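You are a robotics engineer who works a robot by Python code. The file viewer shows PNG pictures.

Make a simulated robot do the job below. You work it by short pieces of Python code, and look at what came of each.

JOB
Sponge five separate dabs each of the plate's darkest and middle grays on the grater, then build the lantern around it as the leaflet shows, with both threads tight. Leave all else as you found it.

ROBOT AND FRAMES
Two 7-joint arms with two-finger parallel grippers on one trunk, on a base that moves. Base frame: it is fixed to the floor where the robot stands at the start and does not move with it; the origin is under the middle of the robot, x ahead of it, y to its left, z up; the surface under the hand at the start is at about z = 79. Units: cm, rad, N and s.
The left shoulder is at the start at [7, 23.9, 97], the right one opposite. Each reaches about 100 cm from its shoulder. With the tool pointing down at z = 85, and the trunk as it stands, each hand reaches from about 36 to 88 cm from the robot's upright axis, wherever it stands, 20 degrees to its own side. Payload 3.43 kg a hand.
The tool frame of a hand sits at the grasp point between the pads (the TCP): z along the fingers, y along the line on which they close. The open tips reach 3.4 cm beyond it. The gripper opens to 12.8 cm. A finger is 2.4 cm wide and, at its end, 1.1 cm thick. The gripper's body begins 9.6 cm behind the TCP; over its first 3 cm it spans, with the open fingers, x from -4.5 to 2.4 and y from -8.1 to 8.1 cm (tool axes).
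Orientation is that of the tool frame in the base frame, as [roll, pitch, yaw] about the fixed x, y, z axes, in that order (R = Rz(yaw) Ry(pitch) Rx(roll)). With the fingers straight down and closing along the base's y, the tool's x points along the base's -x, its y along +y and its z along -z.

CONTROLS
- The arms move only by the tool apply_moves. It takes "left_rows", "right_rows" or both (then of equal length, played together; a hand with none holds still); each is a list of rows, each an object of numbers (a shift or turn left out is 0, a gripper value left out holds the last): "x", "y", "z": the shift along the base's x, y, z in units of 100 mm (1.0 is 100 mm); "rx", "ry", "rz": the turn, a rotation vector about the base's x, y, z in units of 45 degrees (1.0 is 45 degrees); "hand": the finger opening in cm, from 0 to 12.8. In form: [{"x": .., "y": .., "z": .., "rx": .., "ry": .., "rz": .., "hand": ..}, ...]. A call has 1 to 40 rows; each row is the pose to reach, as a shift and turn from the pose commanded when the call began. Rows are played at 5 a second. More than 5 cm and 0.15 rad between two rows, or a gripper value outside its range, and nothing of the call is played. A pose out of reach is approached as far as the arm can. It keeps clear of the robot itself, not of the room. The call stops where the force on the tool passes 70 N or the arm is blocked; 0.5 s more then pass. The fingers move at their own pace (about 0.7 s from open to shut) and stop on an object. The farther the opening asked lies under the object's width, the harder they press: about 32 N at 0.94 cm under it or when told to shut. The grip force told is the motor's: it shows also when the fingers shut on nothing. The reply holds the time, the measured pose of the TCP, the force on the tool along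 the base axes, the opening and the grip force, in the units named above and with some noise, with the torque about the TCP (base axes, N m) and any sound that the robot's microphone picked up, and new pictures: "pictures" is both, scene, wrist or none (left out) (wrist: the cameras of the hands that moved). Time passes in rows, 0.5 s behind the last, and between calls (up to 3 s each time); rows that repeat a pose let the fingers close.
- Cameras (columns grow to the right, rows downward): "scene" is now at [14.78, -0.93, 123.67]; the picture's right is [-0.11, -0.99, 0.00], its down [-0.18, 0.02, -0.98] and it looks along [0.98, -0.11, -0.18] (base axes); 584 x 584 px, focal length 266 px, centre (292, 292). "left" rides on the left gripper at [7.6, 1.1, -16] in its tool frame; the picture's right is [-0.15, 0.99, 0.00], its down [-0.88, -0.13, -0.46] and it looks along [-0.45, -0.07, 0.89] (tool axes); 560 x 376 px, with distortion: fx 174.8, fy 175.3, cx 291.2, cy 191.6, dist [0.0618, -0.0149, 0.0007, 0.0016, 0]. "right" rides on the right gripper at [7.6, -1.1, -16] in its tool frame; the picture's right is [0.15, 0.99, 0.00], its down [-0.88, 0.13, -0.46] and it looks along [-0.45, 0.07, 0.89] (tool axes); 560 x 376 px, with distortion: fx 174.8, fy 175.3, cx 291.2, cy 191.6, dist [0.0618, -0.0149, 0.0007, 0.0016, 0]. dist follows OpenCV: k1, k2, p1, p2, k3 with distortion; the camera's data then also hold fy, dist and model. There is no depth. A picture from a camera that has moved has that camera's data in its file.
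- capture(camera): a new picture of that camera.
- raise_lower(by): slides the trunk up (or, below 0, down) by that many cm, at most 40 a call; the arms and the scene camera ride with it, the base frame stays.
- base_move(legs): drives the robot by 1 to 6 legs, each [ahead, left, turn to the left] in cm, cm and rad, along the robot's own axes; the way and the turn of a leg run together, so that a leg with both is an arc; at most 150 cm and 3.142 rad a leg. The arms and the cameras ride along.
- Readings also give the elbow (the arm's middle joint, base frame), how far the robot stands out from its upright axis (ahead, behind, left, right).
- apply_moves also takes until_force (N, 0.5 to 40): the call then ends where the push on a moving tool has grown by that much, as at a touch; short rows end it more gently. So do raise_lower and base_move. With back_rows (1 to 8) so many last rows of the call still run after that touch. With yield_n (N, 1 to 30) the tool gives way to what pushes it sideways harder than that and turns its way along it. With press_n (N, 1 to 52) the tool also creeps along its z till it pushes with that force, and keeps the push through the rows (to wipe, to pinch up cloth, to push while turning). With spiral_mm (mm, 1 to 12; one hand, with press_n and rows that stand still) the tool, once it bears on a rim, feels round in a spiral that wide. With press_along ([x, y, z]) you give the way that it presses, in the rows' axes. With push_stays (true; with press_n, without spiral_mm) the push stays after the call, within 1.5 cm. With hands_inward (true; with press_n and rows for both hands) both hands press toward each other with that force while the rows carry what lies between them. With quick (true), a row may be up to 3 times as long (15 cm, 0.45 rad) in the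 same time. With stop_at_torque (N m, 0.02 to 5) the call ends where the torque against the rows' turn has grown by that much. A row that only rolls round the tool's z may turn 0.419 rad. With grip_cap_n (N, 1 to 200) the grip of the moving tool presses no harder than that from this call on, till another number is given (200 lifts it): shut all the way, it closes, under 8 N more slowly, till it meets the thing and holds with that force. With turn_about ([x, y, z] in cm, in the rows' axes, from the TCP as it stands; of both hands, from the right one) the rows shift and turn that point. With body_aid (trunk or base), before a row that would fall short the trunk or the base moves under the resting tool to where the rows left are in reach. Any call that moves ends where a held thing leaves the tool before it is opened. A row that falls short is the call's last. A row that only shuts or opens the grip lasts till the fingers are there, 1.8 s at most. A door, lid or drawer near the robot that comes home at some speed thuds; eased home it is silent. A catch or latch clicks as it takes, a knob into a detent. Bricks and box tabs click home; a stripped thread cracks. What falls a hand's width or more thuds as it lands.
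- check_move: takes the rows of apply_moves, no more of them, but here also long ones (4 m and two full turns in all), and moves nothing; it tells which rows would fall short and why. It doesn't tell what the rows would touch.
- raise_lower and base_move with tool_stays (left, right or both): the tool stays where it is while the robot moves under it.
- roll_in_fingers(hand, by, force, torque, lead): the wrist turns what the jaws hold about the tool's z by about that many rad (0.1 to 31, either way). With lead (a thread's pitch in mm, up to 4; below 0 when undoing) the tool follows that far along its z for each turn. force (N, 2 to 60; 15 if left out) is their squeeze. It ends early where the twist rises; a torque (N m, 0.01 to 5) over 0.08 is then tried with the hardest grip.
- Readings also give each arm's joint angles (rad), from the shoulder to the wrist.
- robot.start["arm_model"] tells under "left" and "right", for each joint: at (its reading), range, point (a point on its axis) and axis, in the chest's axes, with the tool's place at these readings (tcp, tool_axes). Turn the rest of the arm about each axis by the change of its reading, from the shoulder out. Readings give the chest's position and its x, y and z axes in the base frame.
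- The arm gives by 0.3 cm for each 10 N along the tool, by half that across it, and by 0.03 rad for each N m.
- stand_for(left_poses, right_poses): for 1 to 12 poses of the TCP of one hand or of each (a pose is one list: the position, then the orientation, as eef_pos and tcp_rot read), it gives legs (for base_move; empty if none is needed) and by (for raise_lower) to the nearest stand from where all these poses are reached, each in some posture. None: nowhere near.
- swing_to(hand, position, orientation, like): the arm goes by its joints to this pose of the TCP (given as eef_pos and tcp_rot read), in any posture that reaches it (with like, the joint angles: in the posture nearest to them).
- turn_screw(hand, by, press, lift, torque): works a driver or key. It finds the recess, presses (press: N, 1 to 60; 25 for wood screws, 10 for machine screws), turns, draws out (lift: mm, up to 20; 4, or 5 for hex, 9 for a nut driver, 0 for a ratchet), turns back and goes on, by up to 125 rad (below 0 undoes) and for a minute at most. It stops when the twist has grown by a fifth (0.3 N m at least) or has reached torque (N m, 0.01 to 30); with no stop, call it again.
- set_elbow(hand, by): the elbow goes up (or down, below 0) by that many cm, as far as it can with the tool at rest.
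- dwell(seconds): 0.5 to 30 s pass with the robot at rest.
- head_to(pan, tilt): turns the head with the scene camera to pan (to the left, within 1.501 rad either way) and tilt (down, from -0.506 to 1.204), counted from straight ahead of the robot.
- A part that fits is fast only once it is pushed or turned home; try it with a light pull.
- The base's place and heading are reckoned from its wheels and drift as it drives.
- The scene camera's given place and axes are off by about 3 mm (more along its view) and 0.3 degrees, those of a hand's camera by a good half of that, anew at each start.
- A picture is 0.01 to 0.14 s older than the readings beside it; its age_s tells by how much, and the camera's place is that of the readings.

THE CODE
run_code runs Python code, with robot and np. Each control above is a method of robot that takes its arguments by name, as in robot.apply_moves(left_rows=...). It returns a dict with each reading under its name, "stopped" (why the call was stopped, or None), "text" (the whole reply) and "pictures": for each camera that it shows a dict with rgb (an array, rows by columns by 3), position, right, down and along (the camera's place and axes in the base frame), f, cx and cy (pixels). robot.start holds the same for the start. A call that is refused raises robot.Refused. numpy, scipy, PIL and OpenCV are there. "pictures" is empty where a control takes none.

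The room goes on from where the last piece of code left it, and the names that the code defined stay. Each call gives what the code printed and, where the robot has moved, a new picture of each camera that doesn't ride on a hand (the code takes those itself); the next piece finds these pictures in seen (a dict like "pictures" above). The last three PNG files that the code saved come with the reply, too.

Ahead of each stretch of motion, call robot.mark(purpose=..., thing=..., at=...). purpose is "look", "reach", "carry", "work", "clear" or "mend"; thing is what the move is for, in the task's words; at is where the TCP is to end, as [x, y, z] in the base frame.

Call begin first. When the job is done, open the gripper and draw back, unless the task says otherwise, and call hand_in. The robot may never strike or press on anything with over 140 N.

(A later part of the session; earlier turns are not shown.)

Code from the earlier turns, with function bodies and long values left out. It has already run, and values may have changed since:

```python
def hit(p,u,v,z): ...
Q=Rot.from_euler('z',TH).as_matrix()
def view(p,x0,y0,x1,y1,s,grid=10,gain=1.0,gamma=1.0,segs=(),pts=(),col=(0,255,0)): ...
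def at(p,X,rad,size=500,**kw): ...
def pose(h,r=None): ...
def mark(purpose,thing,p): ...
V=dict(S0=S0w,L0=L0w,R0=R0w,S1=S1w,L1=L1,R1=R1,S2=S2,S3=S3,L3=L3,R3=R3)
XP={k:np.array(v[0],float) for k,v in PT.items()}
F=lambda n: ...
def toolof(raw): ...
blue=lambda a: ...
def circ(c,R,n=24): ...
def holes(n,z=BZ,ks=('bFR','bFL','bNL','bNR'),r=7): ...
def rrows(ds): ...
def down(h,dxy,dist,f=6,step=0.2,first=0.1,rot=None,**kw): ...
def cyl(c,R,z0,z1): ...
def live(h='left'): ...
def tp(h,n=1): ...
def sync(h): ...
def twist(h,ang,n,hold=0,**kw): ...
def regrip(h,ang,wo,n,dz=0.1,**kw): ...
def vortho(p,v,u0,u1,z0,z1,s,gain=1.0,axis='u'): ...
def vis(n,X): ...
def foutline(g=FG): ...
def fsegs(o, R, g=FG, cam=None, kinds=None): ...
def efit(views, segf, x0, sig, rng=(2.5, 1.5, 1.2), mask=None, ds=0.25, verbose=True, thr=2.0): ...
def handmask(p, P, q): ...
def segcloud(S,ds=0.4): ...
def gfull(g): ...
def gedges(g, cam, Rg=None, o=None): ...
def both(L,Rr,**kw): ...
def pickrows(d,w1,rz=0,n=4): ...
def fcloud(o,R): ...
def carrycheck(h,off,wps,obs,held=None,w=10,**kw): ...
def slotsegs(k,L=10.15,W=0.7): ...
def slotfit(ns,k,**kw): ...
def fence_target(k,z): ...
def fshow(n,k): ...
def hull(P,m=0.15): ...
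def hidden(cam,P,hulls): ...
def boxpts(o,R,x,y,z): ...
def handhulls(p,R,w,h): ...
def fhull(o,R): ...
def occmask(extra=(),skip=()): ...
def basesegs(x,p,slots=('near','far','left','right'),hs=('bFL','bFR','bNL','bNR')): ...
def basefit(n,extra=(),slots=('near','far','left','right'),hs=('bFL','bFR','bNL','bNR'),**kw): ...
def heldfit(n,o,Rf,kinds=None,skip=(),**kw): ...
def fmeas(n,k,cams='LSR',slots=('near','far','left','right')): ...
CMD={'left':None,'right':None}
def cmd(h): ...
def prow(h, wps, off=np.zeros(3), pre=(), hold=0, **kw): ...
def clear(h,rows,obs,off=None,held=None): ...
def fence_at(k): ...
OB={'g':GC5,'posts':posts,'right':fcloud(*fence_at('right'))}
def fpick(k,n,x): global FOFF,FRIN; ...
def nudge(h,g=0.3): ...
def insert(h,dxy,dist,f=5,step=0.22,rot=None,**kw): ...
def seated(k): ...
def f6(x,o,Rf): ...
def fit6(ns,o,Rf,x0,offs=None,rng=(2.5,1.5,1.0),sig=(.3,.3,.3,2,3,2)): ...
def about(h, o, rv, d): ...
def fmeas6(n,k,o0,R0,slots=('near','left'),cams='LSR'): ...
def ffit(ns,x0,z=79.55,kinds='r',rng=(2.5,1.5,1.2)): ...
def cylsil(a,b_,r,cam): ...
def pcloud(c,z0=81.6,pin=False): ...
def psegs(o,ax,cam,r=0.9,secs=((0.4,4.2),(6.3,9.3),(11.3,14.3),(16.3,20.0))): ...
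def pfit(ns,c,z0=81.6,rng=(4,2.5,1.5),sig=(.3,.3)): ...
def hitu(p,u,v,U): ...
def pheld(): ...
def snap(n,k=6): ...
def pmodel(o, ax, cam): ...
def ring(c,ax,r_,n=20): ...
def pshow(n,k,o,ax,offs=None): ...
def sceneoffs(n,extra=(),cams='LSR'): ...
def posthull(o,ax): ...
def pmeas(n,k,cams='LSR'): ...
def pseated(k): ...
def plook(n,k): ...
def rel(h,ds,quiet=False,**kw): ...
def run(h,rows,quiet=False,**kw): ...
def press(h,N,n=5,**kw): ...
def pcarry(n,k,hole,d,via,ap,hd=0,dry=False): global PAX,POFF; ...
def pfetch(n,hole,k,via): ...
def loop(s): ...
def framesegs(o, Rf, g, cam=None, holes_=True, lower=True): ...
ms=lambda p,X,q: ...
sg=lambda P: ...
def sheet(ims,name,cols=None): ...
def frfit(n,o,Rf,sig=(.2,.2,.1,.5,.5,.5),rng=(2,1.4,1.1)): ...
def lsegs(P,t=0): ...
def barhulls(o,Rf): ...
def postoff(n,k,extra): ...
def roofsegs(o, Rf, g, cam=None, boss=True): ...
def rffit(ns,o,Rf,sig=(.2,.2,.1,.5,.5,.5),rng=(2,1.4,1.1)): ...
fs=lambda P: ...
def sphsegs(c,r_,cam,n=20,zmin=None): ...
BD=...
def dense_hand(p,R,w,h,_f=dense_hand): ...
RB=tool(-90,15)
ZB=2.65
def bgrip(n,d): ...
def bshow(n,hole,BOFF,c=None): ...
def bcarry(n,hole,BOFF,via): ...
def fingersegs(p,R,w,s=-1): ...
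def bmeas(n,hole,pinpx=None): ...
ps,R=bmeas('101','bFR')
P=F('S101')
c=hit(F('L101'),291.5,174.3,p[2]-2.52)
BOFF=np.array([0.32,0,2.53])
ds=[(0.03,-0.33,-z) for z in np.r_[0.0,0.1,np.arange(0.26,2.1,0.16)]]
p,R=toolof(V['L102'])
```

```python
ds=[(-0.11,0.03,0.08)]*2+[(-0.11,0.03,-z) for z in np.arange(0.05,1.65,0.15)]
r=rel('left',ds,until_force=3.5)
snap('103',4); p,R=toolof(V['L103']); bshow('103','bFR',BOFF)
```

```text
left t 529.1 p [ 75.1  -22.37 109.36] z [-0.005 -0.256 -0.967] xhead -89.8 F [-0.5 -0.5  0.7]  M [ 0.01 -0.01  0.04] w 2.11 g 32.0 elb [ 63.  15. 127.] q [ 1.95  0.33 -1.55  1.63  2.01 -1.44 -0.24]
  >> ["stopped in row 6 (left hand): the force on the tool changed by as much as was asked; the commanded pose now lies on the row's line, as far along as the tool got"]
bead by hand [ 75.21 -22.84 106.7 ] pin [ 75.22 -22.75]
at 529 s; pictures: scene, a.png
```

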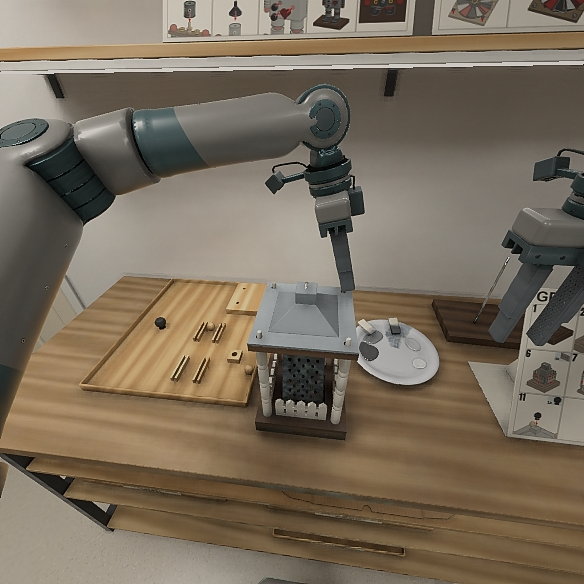

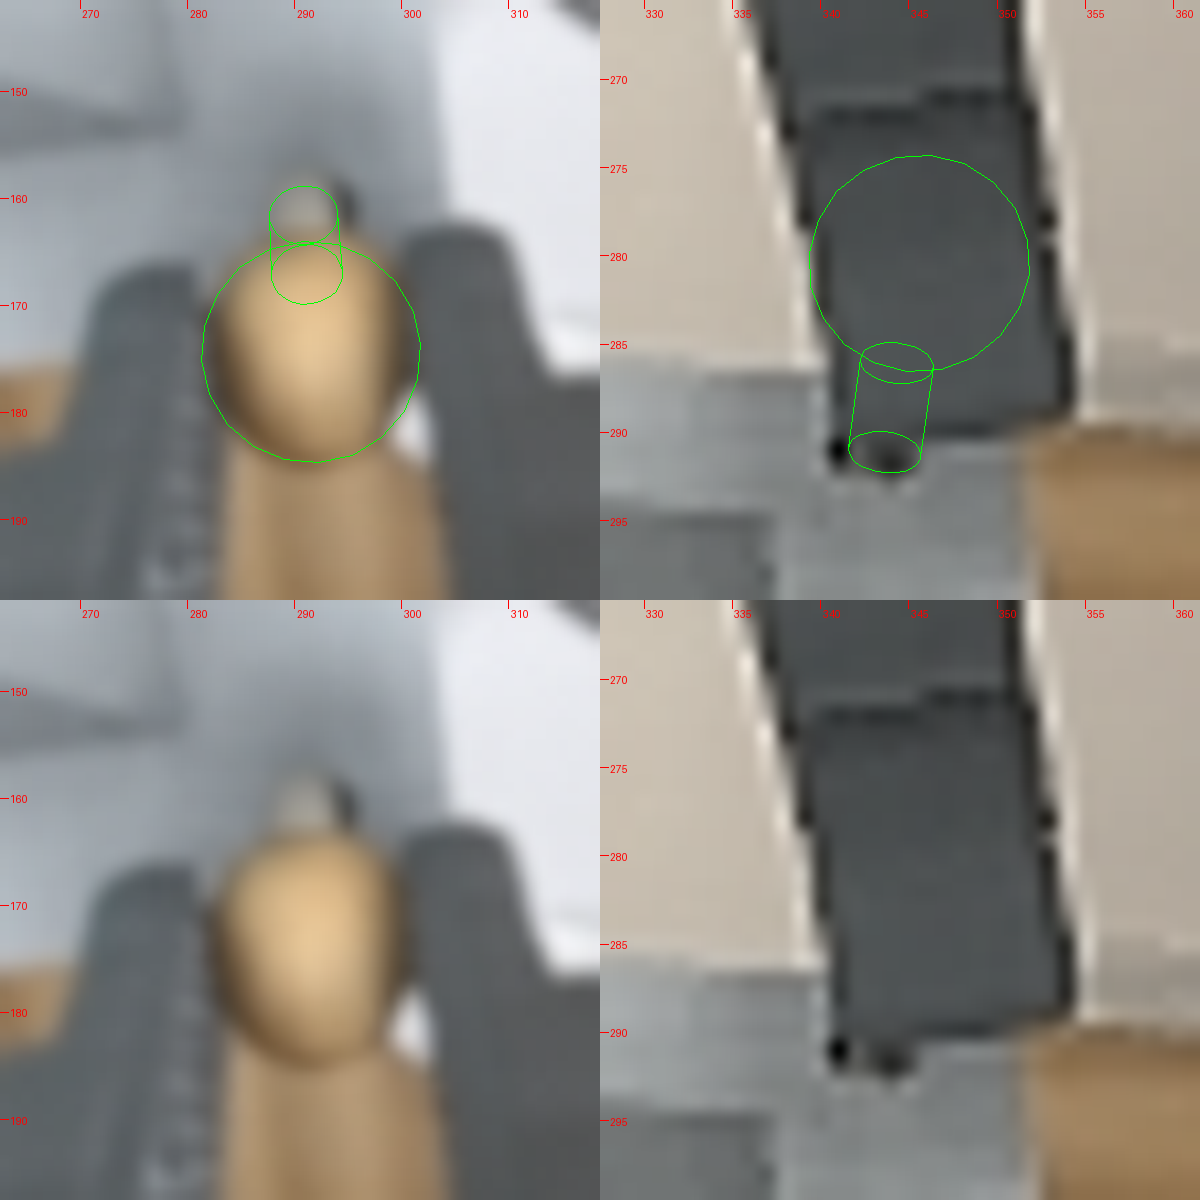

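```python
ds=[(-0.01,0.19,0.08)]*2+[(-0.01,0.19,-z) for z in np.arange(0.05,1.65,0.15)]
r=rel('left',ds,until_force=4)
snap('104',4); p,R=toolof(V['L104']); bshow('104','bFR',BOFF)
```

```text
left t 532.2 p [ 75.06 -22.22 108.22] z [-0.002 -0.256 -0.967] xhead -89.8 F [-0.1  0.5 -1. ]  M [ 0.07 -0.12  0.02] w 2.11 g 32.3 elb [ 64.  16. 126.] q [ 1.94  0.34 -1.55  1.65  1.99 -1.43 -0.24]
  >> ['heard: snap', "stopped in row 13 (left hand): the force on the tool changed by as much as was asked; the commanded pose now lies on the row's line, as far along as the tool got"]
bead by hand [ 75.23 -22.62 105.62] pin [ 75.22 -22.75]
at 532 s; pictures: scene, a.png
```

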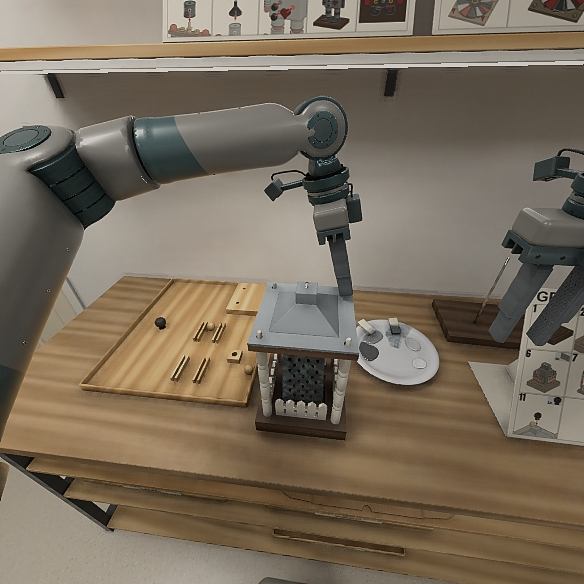

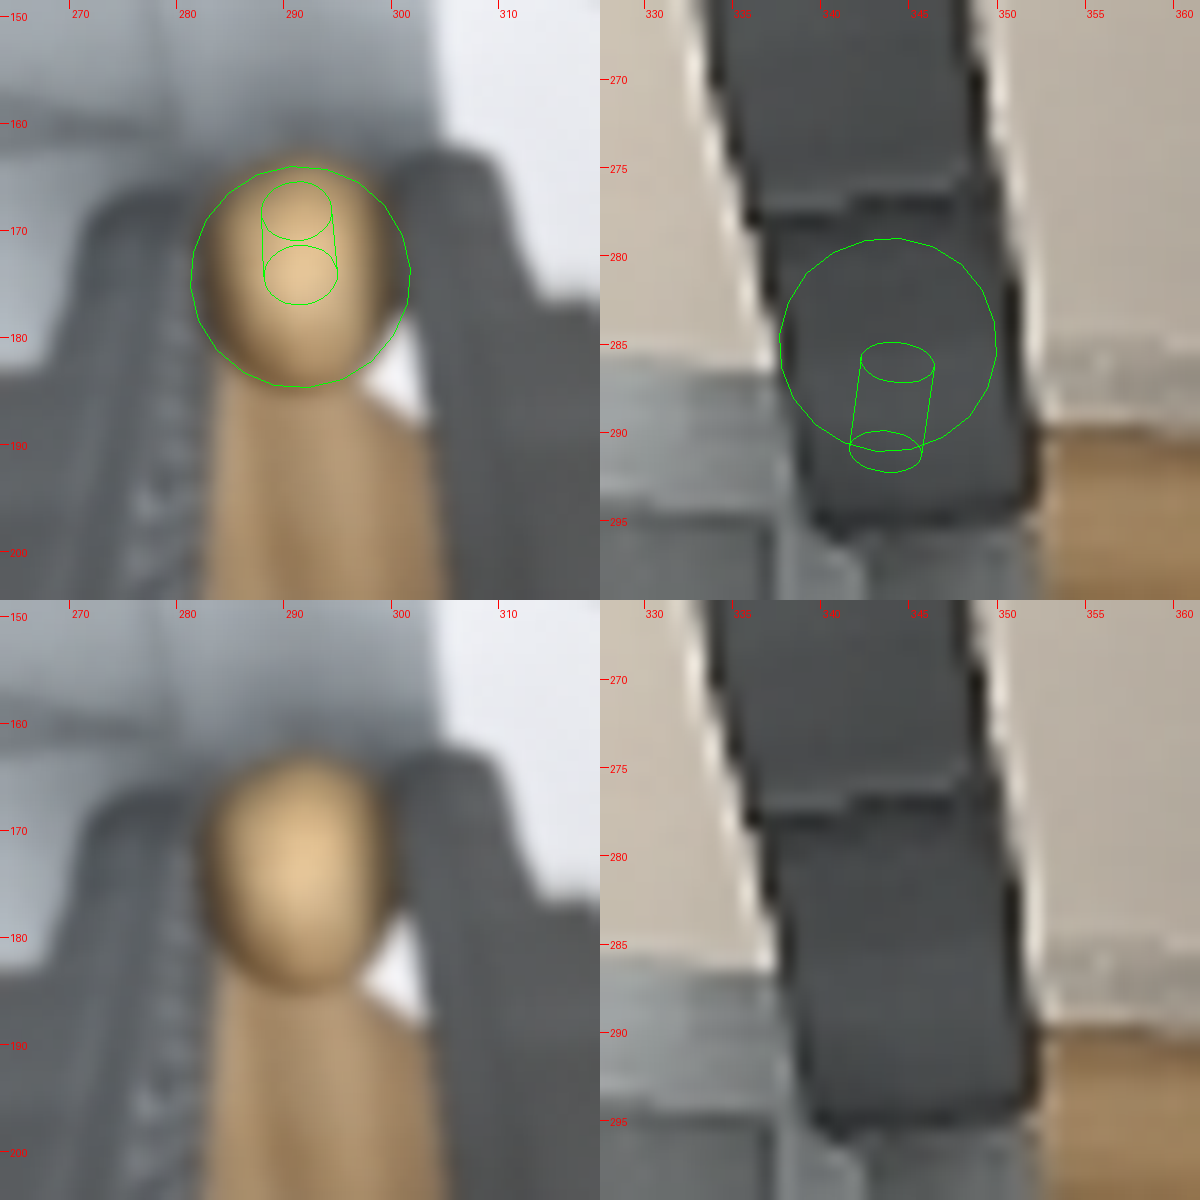

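```python
mark('work','bead',tp('left')[0])
r=press('left',9,5,press_along=[0,0,-1]); print(tp('left')[0])
r=rel('left',[(0,0,0.3),(0,0,0.55),(0,0,0.55),(0,0,0.55),(0,0,0.55)]); print(tp('left')[0])
snap('105',4)
sheet([view(F('S104'),300,255,375,365,8,gain=1.2),view(F('S105'),300,255,375,365,8,gain=1.2),view(F('L105'),260,140,325,200,9)],'a.png')
```

```text
left t 533.5 p [ 75.05 -22.21 108.14] z [ 0.003 -0.261 -0.965] xhead -89.8 F [0.1 0.7 7.8] Fm [0.7  0.37 8.19] M [-0.03 -0.09  0.01] w 2.11 g 31.8 elb [ 64.  16. 126.] q [ 1.93  0.34 -1.55  1.66  1.98 -1.42 -0.23]
   moved [-0.01  0.01 -0.08]
[ 75.085 -22.329 108.107]
left t 534.6 p [ 74.99 -22.31 108.17] z [-0.001 -0.257 -0.966] xhead -89.8 F [ 0.4 -0.3 -2.3] Fm [ 0.12  0.03 -2.15] M [-0.01 -0.05 -0.02] w 2.11 g 31.8 elb [ 64.  16. 126.] q [ 1.94  0.34 -1.55  1.65  1.98 -1.43 -0.23]
[ 75.121 -22.363 108.191]
at 535 s; pictures: scene, a.png
```

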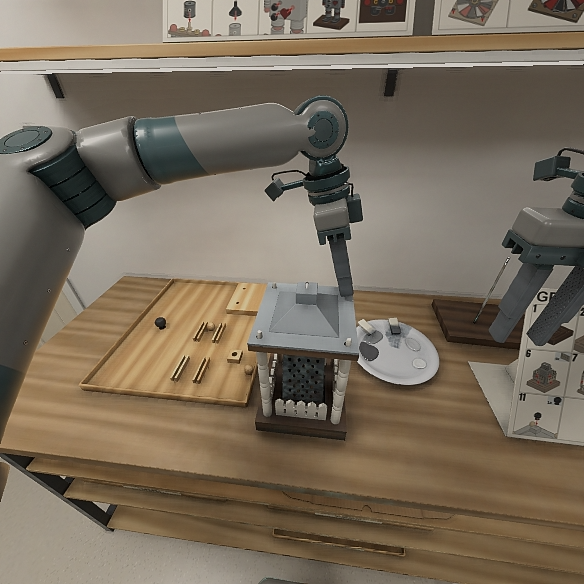

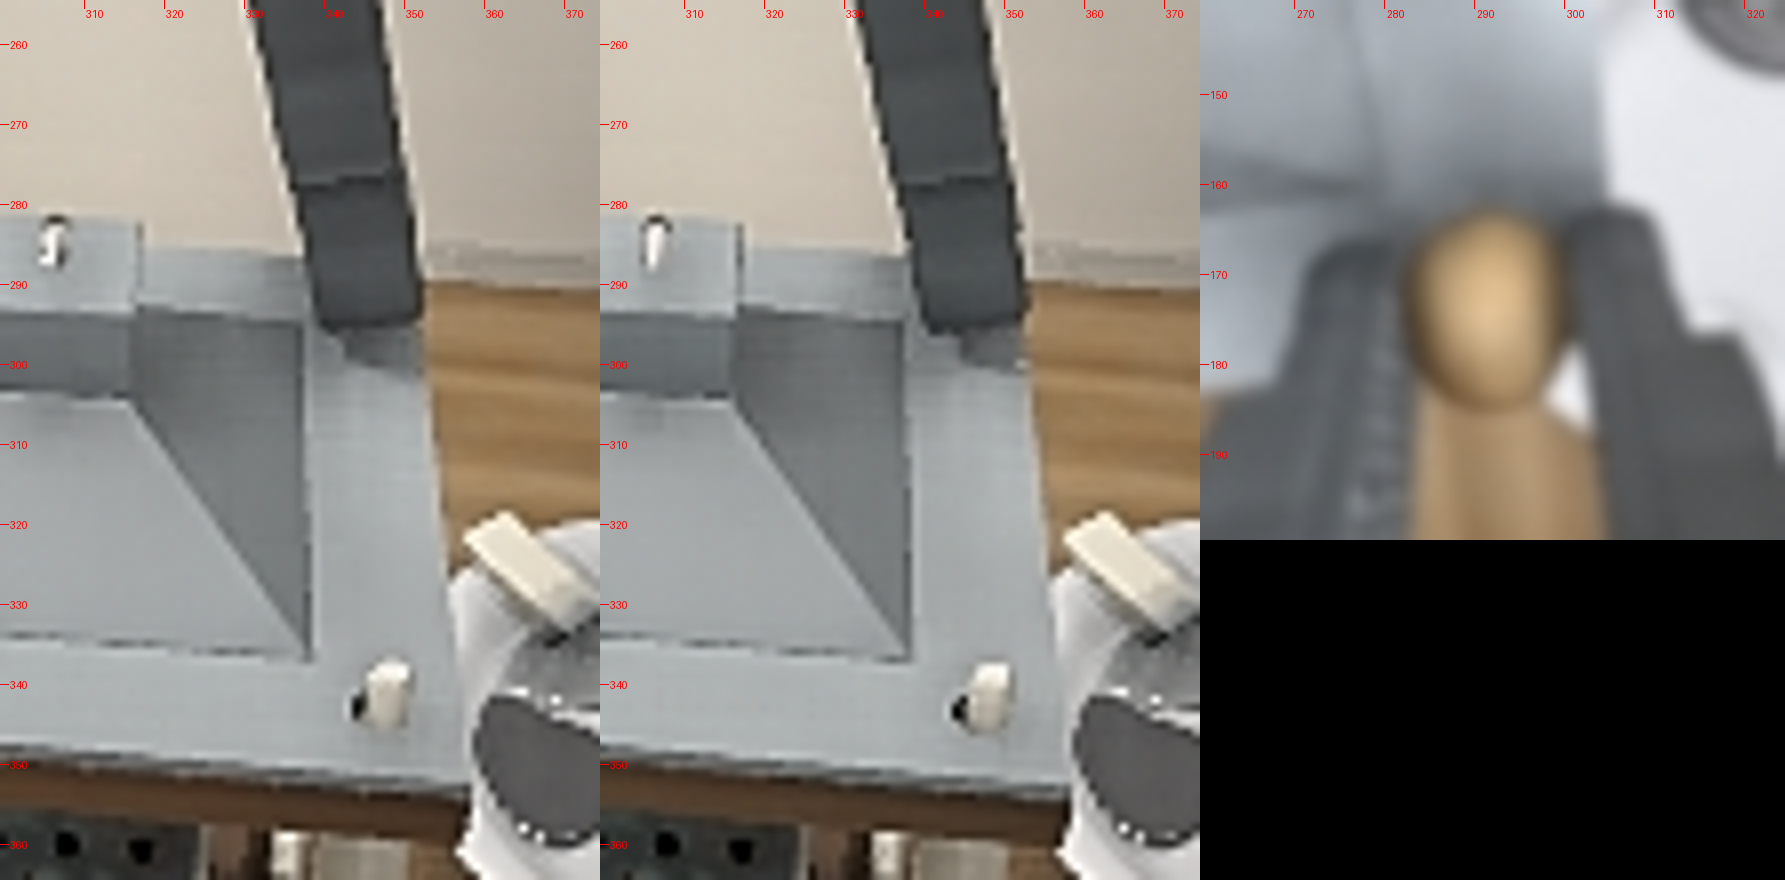

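```python
def bcloud(k): return np.vstack([np.array(circ(XP[k]+[0,0,21.62+1.38+z],np.sqrt(max(1.15**2-(z*0.83)**2,0.01)),12)) for z in np.linspace(-1.3,1.35,7)])
def bfetch(n,hole,k,via,xs=0.0,dz0=0.0):
    OB['bead'+hole]=bcloud(hole)
    if CMD['left'] is None: p,R=tp('left'); CMD['left']=(0.5*(p+pose('left')[0]),R)
    pl,Rl=CMD['left']
    tf=BD[k]+[0,-xs,2.0]-RB@[0,0,ZB]
    pre=[(0,0,dz0)]*(dz0!=0)+[(0,0,dz0,{'hand':3.3}),(0,0,dz0+0.05,{'hand':3.5})]
    wps=[(pl+[0,0.6,4.2],Rl,3.7)]+[(v,RB,3.9) for v in via]+[(tf+[0,0.3,4],RB,3.9),(tf+[0,0,1.5],RB,3.9),(tf,RB,3.9)]
    rows=prow('left',wps,pre=pre,blend=1.2,hold=1); cl=clear('left',rows[3:],OB); print(len(rows),cl)
    assert min(v[0] for j,v in cl.items() if j not in ('bead'+hole,hole,'roof'))>1.0 and cl['roof'][0]>0.8
    mark('reach','bead',tf-[0,0,2])
    r=run('left',rows); nudge('left'); snap(n)
    p,R=toolof(V['L'+n]); print(p,CMD['left'][0],'bead - pads',(BD[k]-p-R@[0,0,ZB]).round(2)); P=F('L'+n)
    sheet([at(P,BD[k],3,700,segs=sphsegs(BD[k],1.15,P['position']),pts=[BD[k]]),view(F('S'+n),235,255,380,370,6,gain=1.2)],'a.png')
bfetch('106','bFR','b4',[[76.5,-5,113],[80,4,106]],xs=0.1,dz0=-0.2)
```

```text
23 {'g': [7.2, 1], 'right': [19.0, 1], 'far': [19.0, 1], 'near': [21.6, 1], 'left': [18.3, 12], 'bFR': [2.0, 1], 'bFL': [3.9, 5], 'bNR': [10.1, 1], 'bNL': [11.6, 5], 'frame': [2.9, 1], 'roof': [2.0, 1], 'beadbFR': [1.0, 1]}
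left t 540.4 p [86.47 13.26 85.56] z [-0.001 -0.259 -0.966] xhead -89.8 F [ 0.4  0.2 -0.3]  M [-0.03  0.01  0.  ] w 3.8 g 0.0 elb [ 56.  34. 111.] q [ 1.58  0.84 -1.65  1.4   1.81 -1.36 -1.04]
[86.57  13.286 85.598] [86.561 13.227 85.495] bead - pads [ 0.01  0.02 -2.14]
at 540 s; pictures: scene, a.png
```

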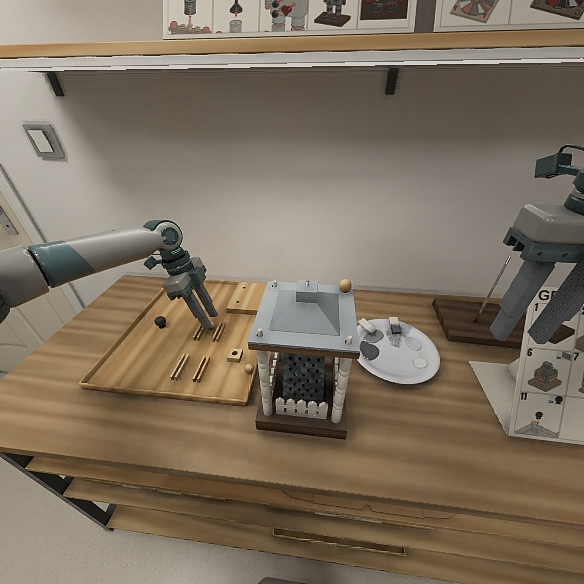

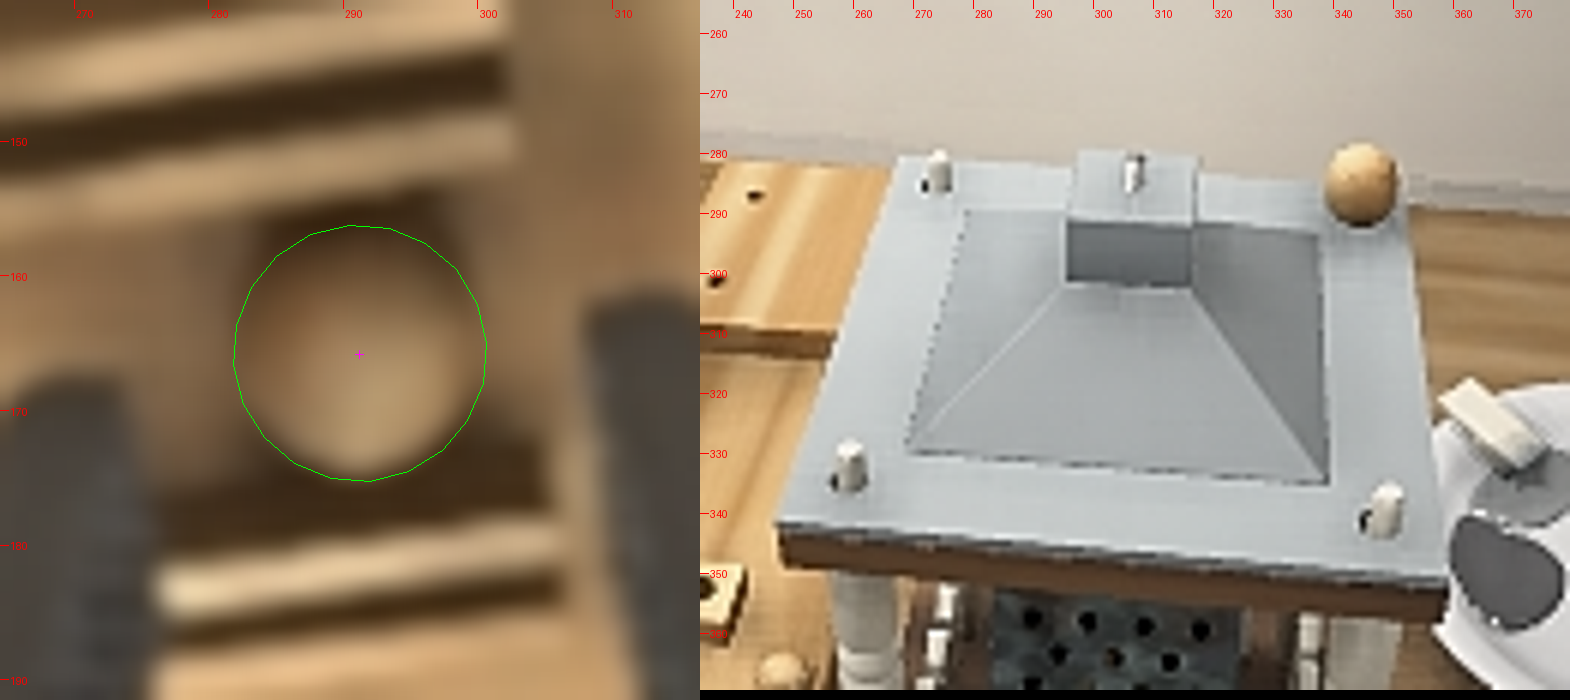

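```python
r=bgrip('107',[-0.04,-0.03,-2.07])
BOFF=np.array([0.15,0,2.56])
bcarry('108','bNR',BOFF,[[76,5,101],[66,-4,109.6],[60.5,-13,110]])
ps,R=bmeas('108','bNR')
sheet([view(F('L104'),272,148,312,192,16,grid=5),view(F('L108'),272,148,312,192,16,grid=5),view(F('L101'),272,148,312,192,16,grid=5)],'b.png')
```

```text
left t 542.9 p [86.53 13.32 83.34] z [ 0.002 -0.258 -0.966] xhead -89.8 F [ 0.3 -0.1 -0.4] Fm [-0.08  0.01  0.01] M [ 0.03 -0.02  0.02] w 2.16 g 32.2 elb [ 56.  34. 110.] q [ 1.54  0.84 -1.65  1.4   1.79 -1.33 -1.05]
22 {'g': [7.3, 21, 7.9, 21], 'right': [18.4, 21, 18.2, 21], 'far': [19.2, 6, 19.4, 7], 'near': [18.5, 21, 18.2, 21], 'left': [17.4, 7, 17.7, 7], 'bFR': [10.6, 20, 12.2, 20], 'bFL': [7.1, 11, 8.1, 11], 'bNR': [1.2, 21, 0.5, 21], 'bNL': [3.4, 15, 3.2, 15], 'frame': [2.4, 21, 2.2, 21], 'roof': [1.8, 21, 1.7, 21], 'beadbFR': [9.8, 20, 11.5, 20]}
left t 548.2 p [ 61.78 -22.43 109.84] z [ 0.002 -0.256 -0.967] xhead -89.8 F [-0.3  0.2  0.1]  M [-0.05  0.02  0.01] w 2.16 g 31.7 elb [ 61.  17. 131.] q [ 2.05  0.38 -1.51  2.02  2.05 -1.32  0.09]
bead by hand [ 61.72 -22.99 107.21] pin [ 61.65 -22.83]
fit [0.067 1.03 ] res 0.18 [45]
tool by scene v -22.41
at 548 s; pictures: scene, a.png, b.png
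```

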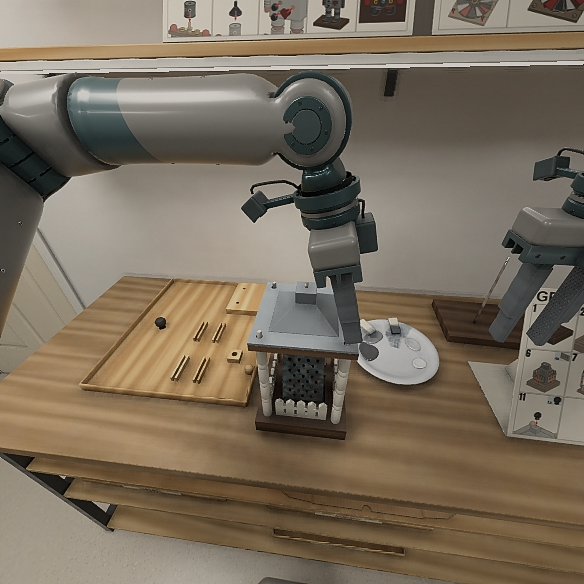

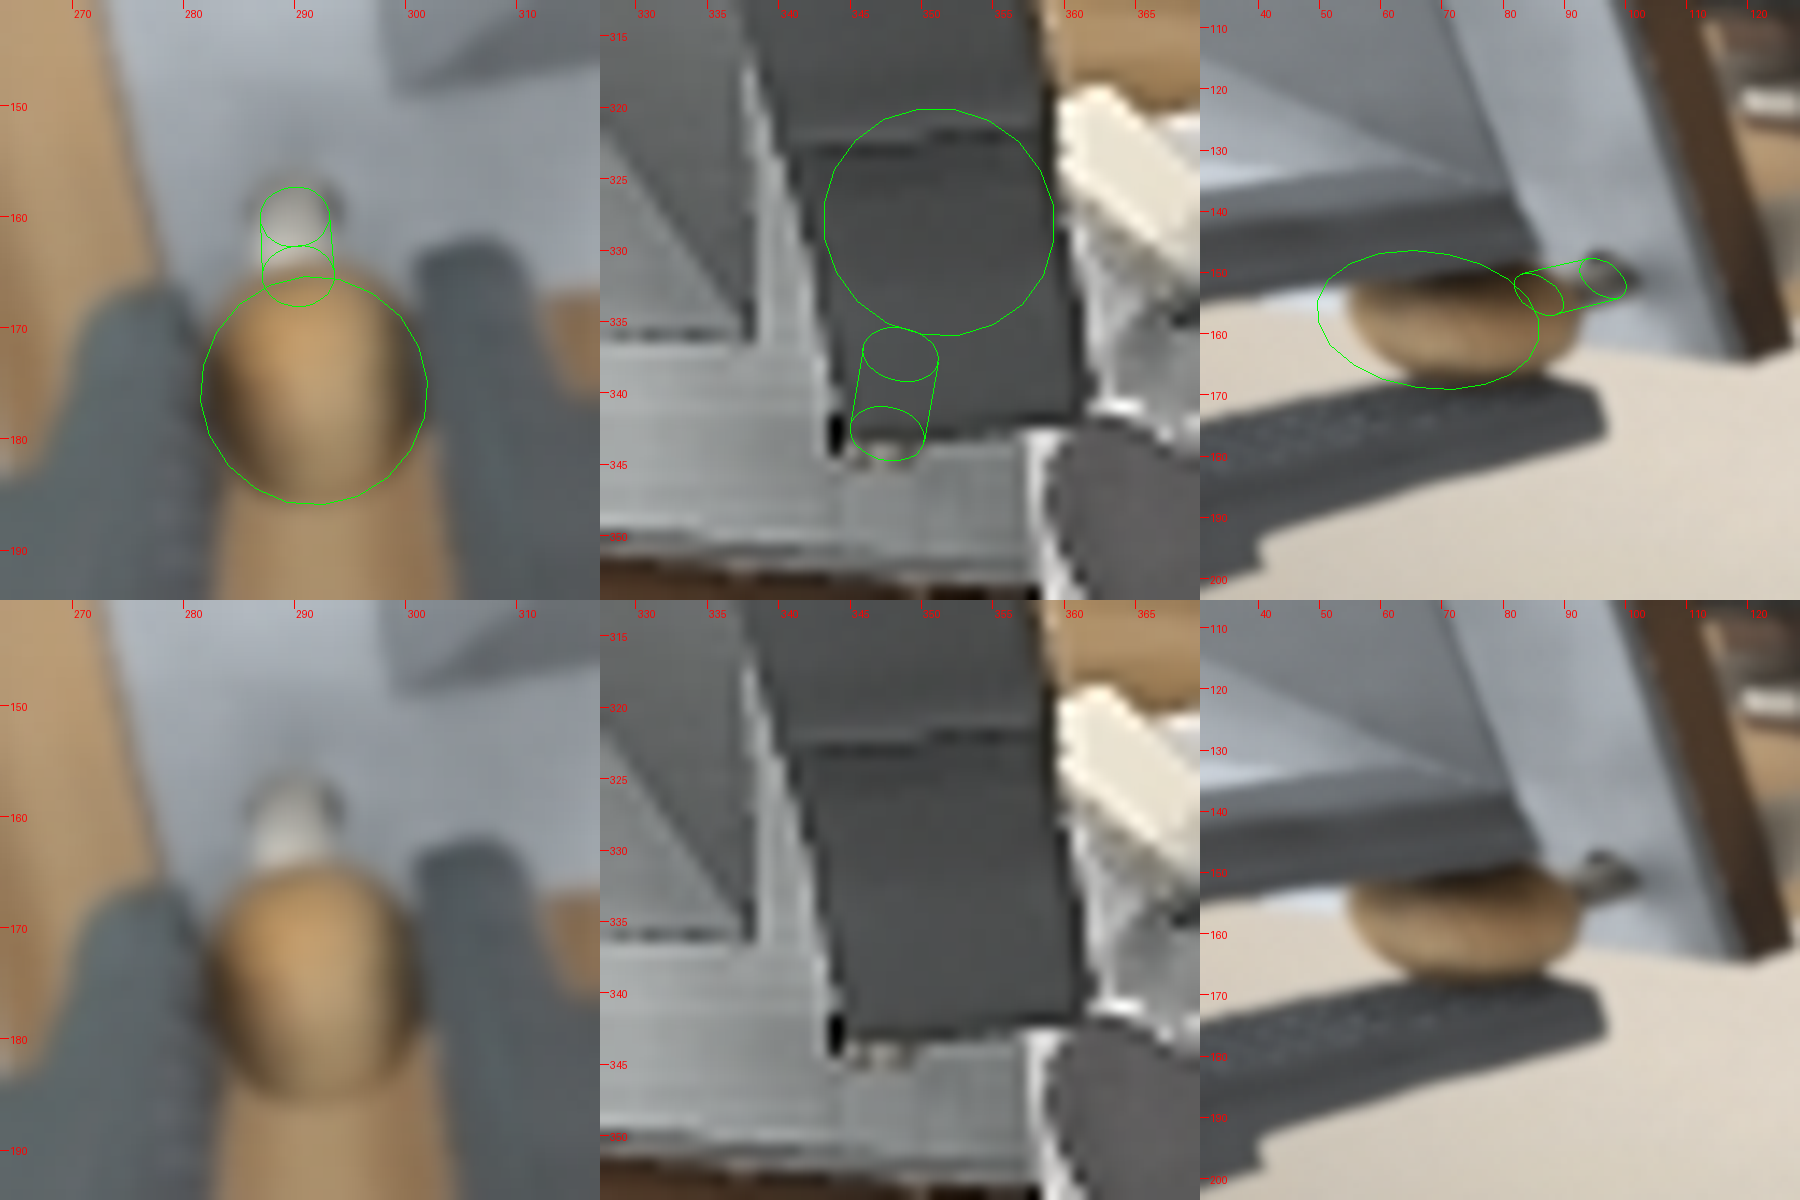

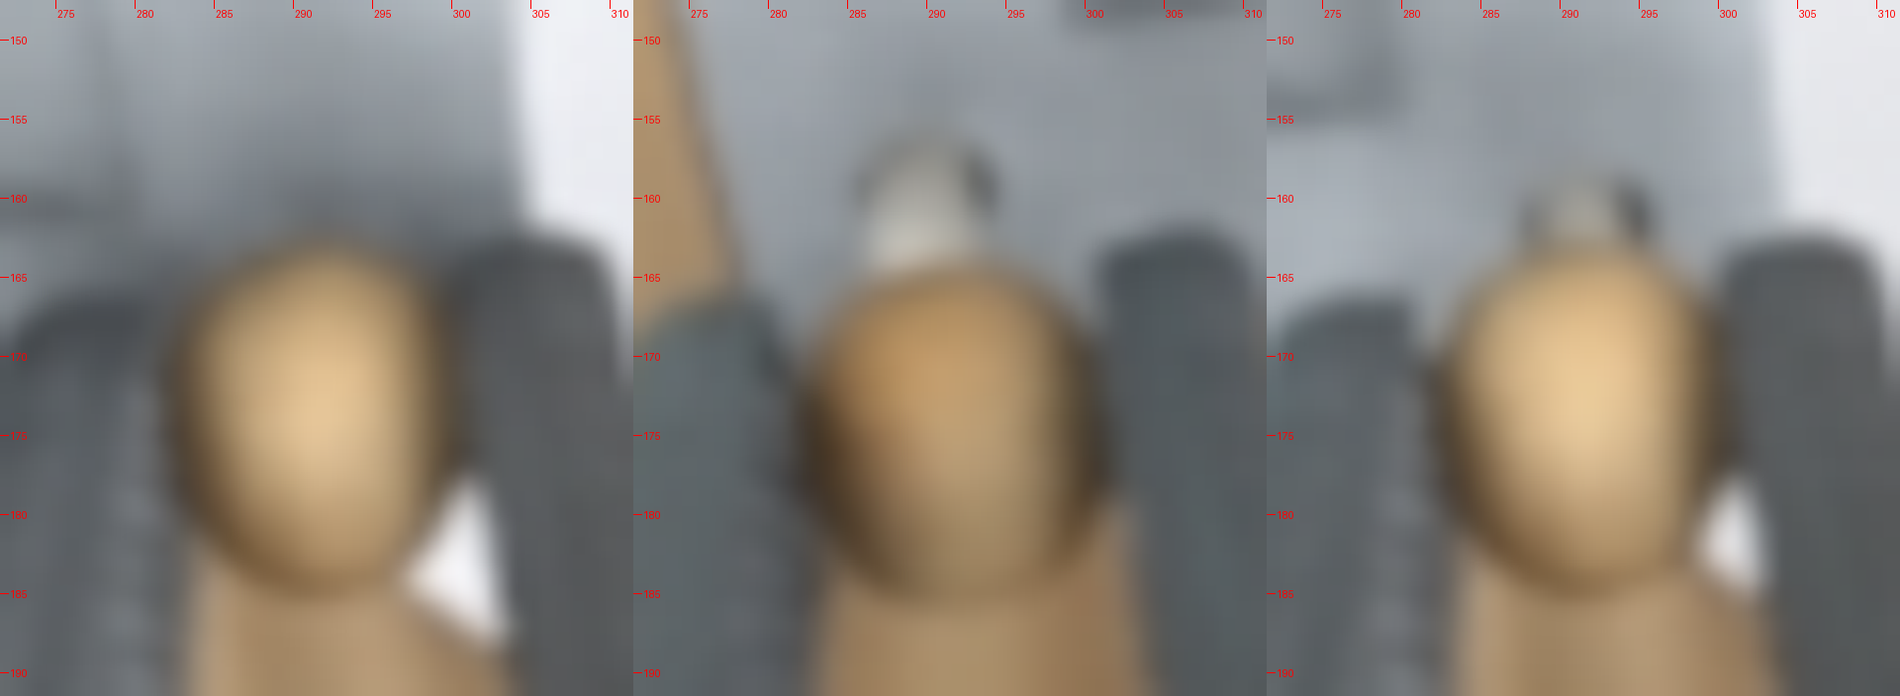

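```python
def bdown(dxy,dist=2.1,f=5):
    ds=[(dxy[0],dxy[1],-z) for z in np.r_[0.0,0.1,np.arange(0.27,dist,0.17)]]
    r=rel('left',ds,until_force=f); p,R=tp('left'); print('bead',(p+R@BOFF).round(2)); return r
BOFF=np.array([0.05,0,2.58])
r=bdown((-0.11,0.26))
```

```text
left t 551.0 p [ 61.46 -22.02 107.93] z [ 0.002 -0.26  -0.966] xhead -89.8 F [ 0.2 -0.   6.4]  M [-0.09  0.04  0.01] w 2.16 g 32.3 elb [ 62.  18. 129.] q [ 2.03  0.4  -1.52  2.06  2.01 -1.3   0.11]
  >> ['heard: snap']
bead [ 61.58 -22.79 105.54]
at 551 s; pictures: scene
```

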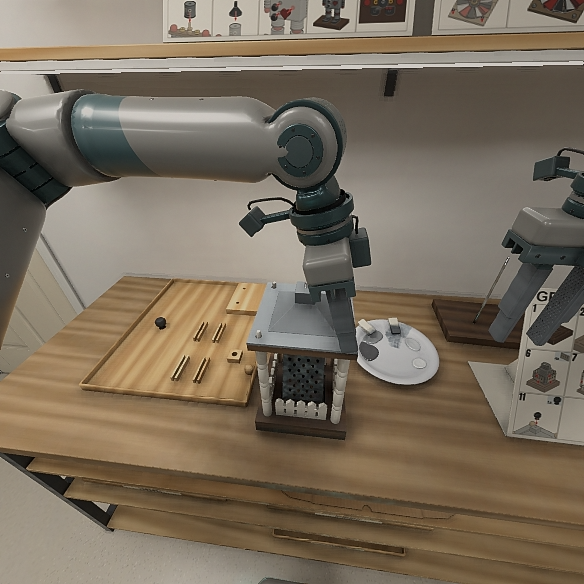

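```python
mark('work','bead',tp('left')[0])
r=rel('left',[(0,0,0.25),(0,0,0.45),(0,0,0.45),(0,0,0.45)])
assert (Q.T@np.array(r['left_mean force']))[2]<-1.0
CMD['left']=None
bfetch('109','bNR','b2',[[60.5,-12,113],[70,0,111.5],[80,1.5,101]],xs=-0.3,dz0=-0.18)
```

```text
left t 551.9 p [ 61.46 -22.01 107.98] z [ 0.    -0.256 -0.967] xhead -89.8 F [ 0.2 -0.4 -1. ] Fm [-0.37 -0.22 -1.73] M [-0.02  0.02  0.02] w 2.16 g 31.9 elb [ 61.  18. 130.] q [ 2.03  0.39 -1.52  2.06  2.02 -1.31  0.11]
24 {'g': [7.1, 1], 'right': [18.8, 1], 'far': [8.6, 19], 'near': [17.0, 19], 'left': [7.9, 19], 'bFR': [10.3, 1], 'bFL': [5.0, 19], 'bNR': [2.0, 1], 'bNL': [3.7, 6], 'frame': [2.8, 1], 'roof': [1.7, 1], 'beadbFR': [9.4, 1], 'beadbNR': [1.0, 1]}
left t 557.9 p [81.81 -1.04 85.78] z [ 0.002 -0.263 -0.965] xhead -90.1 F [-0.8  1.   0.5]  M [-0.   -0.01  0.01] w 3.91 g 0.0 elb [ 59.  31. 111.] q [ 1.58  0.73 -1.64  1.68  1.72 -1.28 -0.65]
[81.869 -1.01  85.724] [81.846 -1.052 85.547] bead - pads [-0.03 -0.34 -2.27]
at 558 s; pictures: scene, a.png
```

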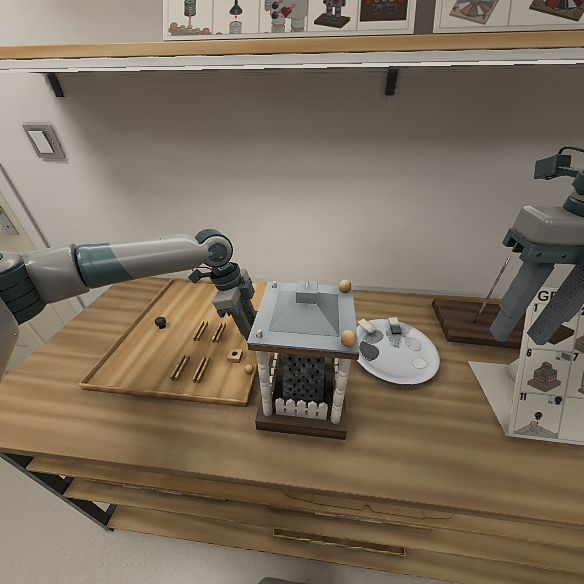

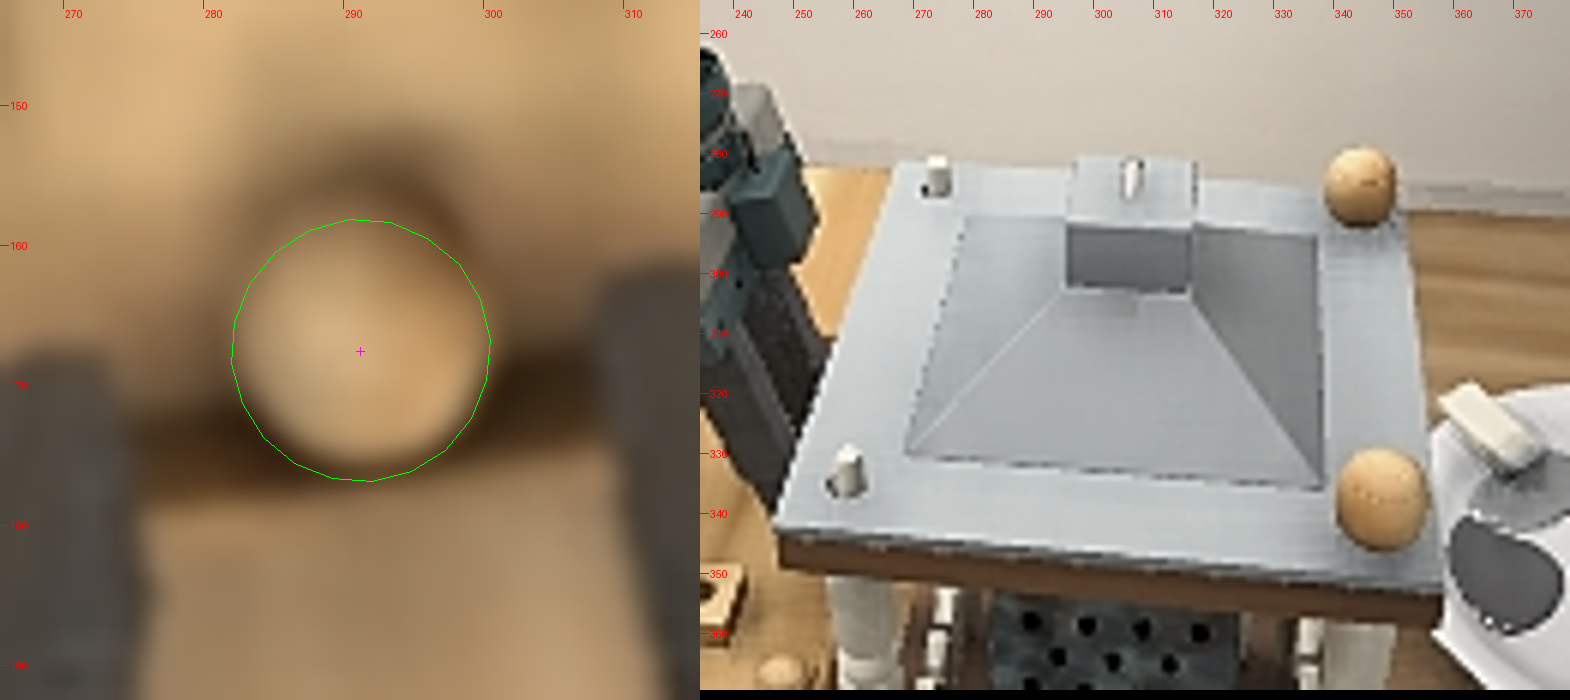

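```python
import inspect
mark('reach','bead',[81.82,-1.03,83.45])
r=bgrip('110',[-0.03,0,-2.25])
p,R=toolof(V['L110']); print(p.round(2), r['left_width'])
print([k for k in V if k.startswith('L10') or k.startswith('L9')])
P=F('L110')
BOFF=np.array([-0.25,0,2.63])
c=p+R@BOFF; print(c)
sheet([at(P,c,3,700,segs=sphsegs(c,1.15,P['position']),pts=[c]),at(P,c,3,700)],'a.png')
```

```text
left t 560.3 p [81.95 -1.11 83.61] z [-0.002 -0.261 -0.965] xhead -90.1 F [ 0.4  0.2 -0.8] Fm [ 0.17  0.15 -0.04] M [-0.   -0.02 -0.01] w 2.11 g 31.9 elb [ 59.  30. 110.] q [ 1.55  0.72 -1.67  1.67  1.7  -1.24 -0.66]
[81.86 -1.16 83.4 ] 2.11
['L90', 'L91', 'L92', 'L93', 'L94', 'L95', 'L96', 'L97', 'L98', 'L99', 'L100', 'L101', 'L102', 'L103', 'L104', 'L105', 'L106', 'L107', 'L108', 'L109']
[81.856 -2.091 80.931]
at 560 s; pictures: scene, a.png
```

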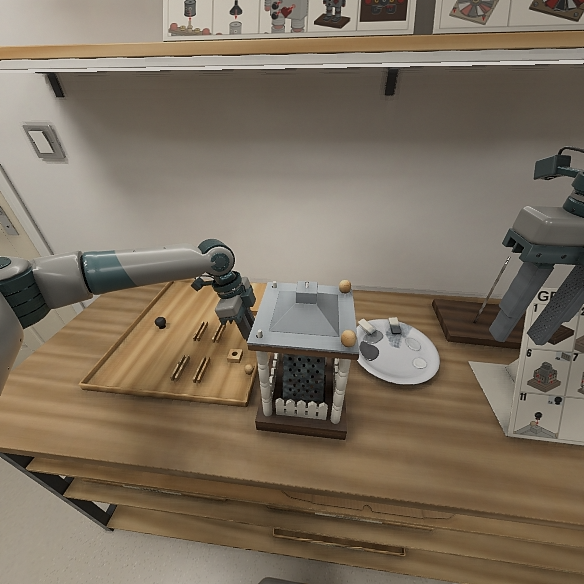

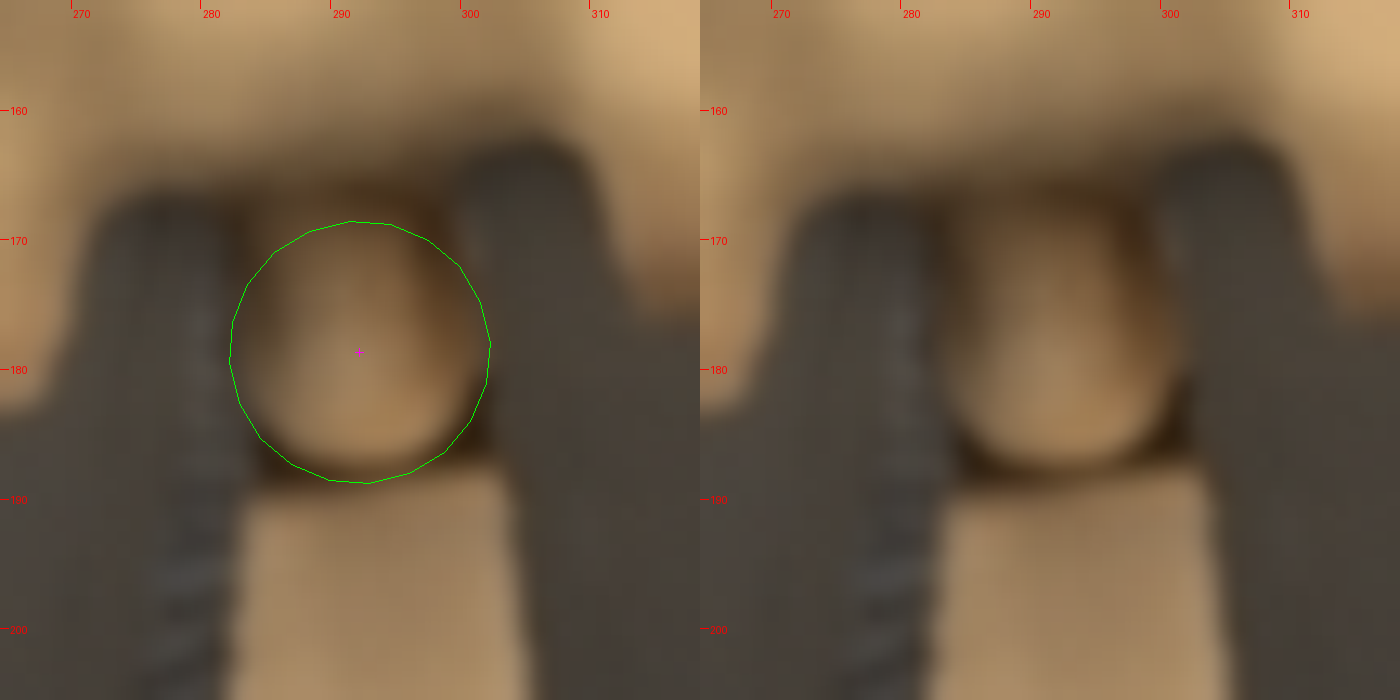

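```python
BOFF=np.array([-0.13,0,2.6])
bcarry('111','bFL',BOFF,[[80.5,1.5,99],[77.2,-1.5,109.0]])
bmeas('111','bFL')
```

```text
15 {'g': [7.6, 13, 8.1, 13], 'right': [20.6, 1, 21.1, 1], 'far': [9.1, 1, 9.8, 1], 'near': [17.2, 1, 20.8, 1], 'left': [8.7, 1, 9.7, 1], 'bFR': [12.0, 13, 12.0, 13], 'bFL': [1.2, 13, 0.5, 13], 'bNR': [16.4, 13, 17.2, 13], 'bNL': [10.7, 13, 12.2, 13], 'frame': [2.4, 13, 2.2, 13], 'roof': [2.0, 13, 1.7, 13], 'beadbFR': [11.3, 13, 11.3, 13], 'beadbNR': [15.7, 13, 16.6, 13]}
left t 563.6 p [ 75.23  -8.31 109.96] z [-0.002 -0.261 -0.965] xhead -90.1 F [ 0.5 -0.5  0.8]  M [ 0.02 -0.02 -0.02] w 2.11 g 32.1 elb [ 59.  27. 125.] q [ 1.94  0.62 -1.52  1.76  2.02 -1.53 -0.39]
bead by hand [ 75.12  -9.18 107.24] pin [75.15 -9.17]
fit [-0.122  1.082] res 0.21 [39]
tool by scene v -8.49
at 564 s; pictures: scene, a.png
```

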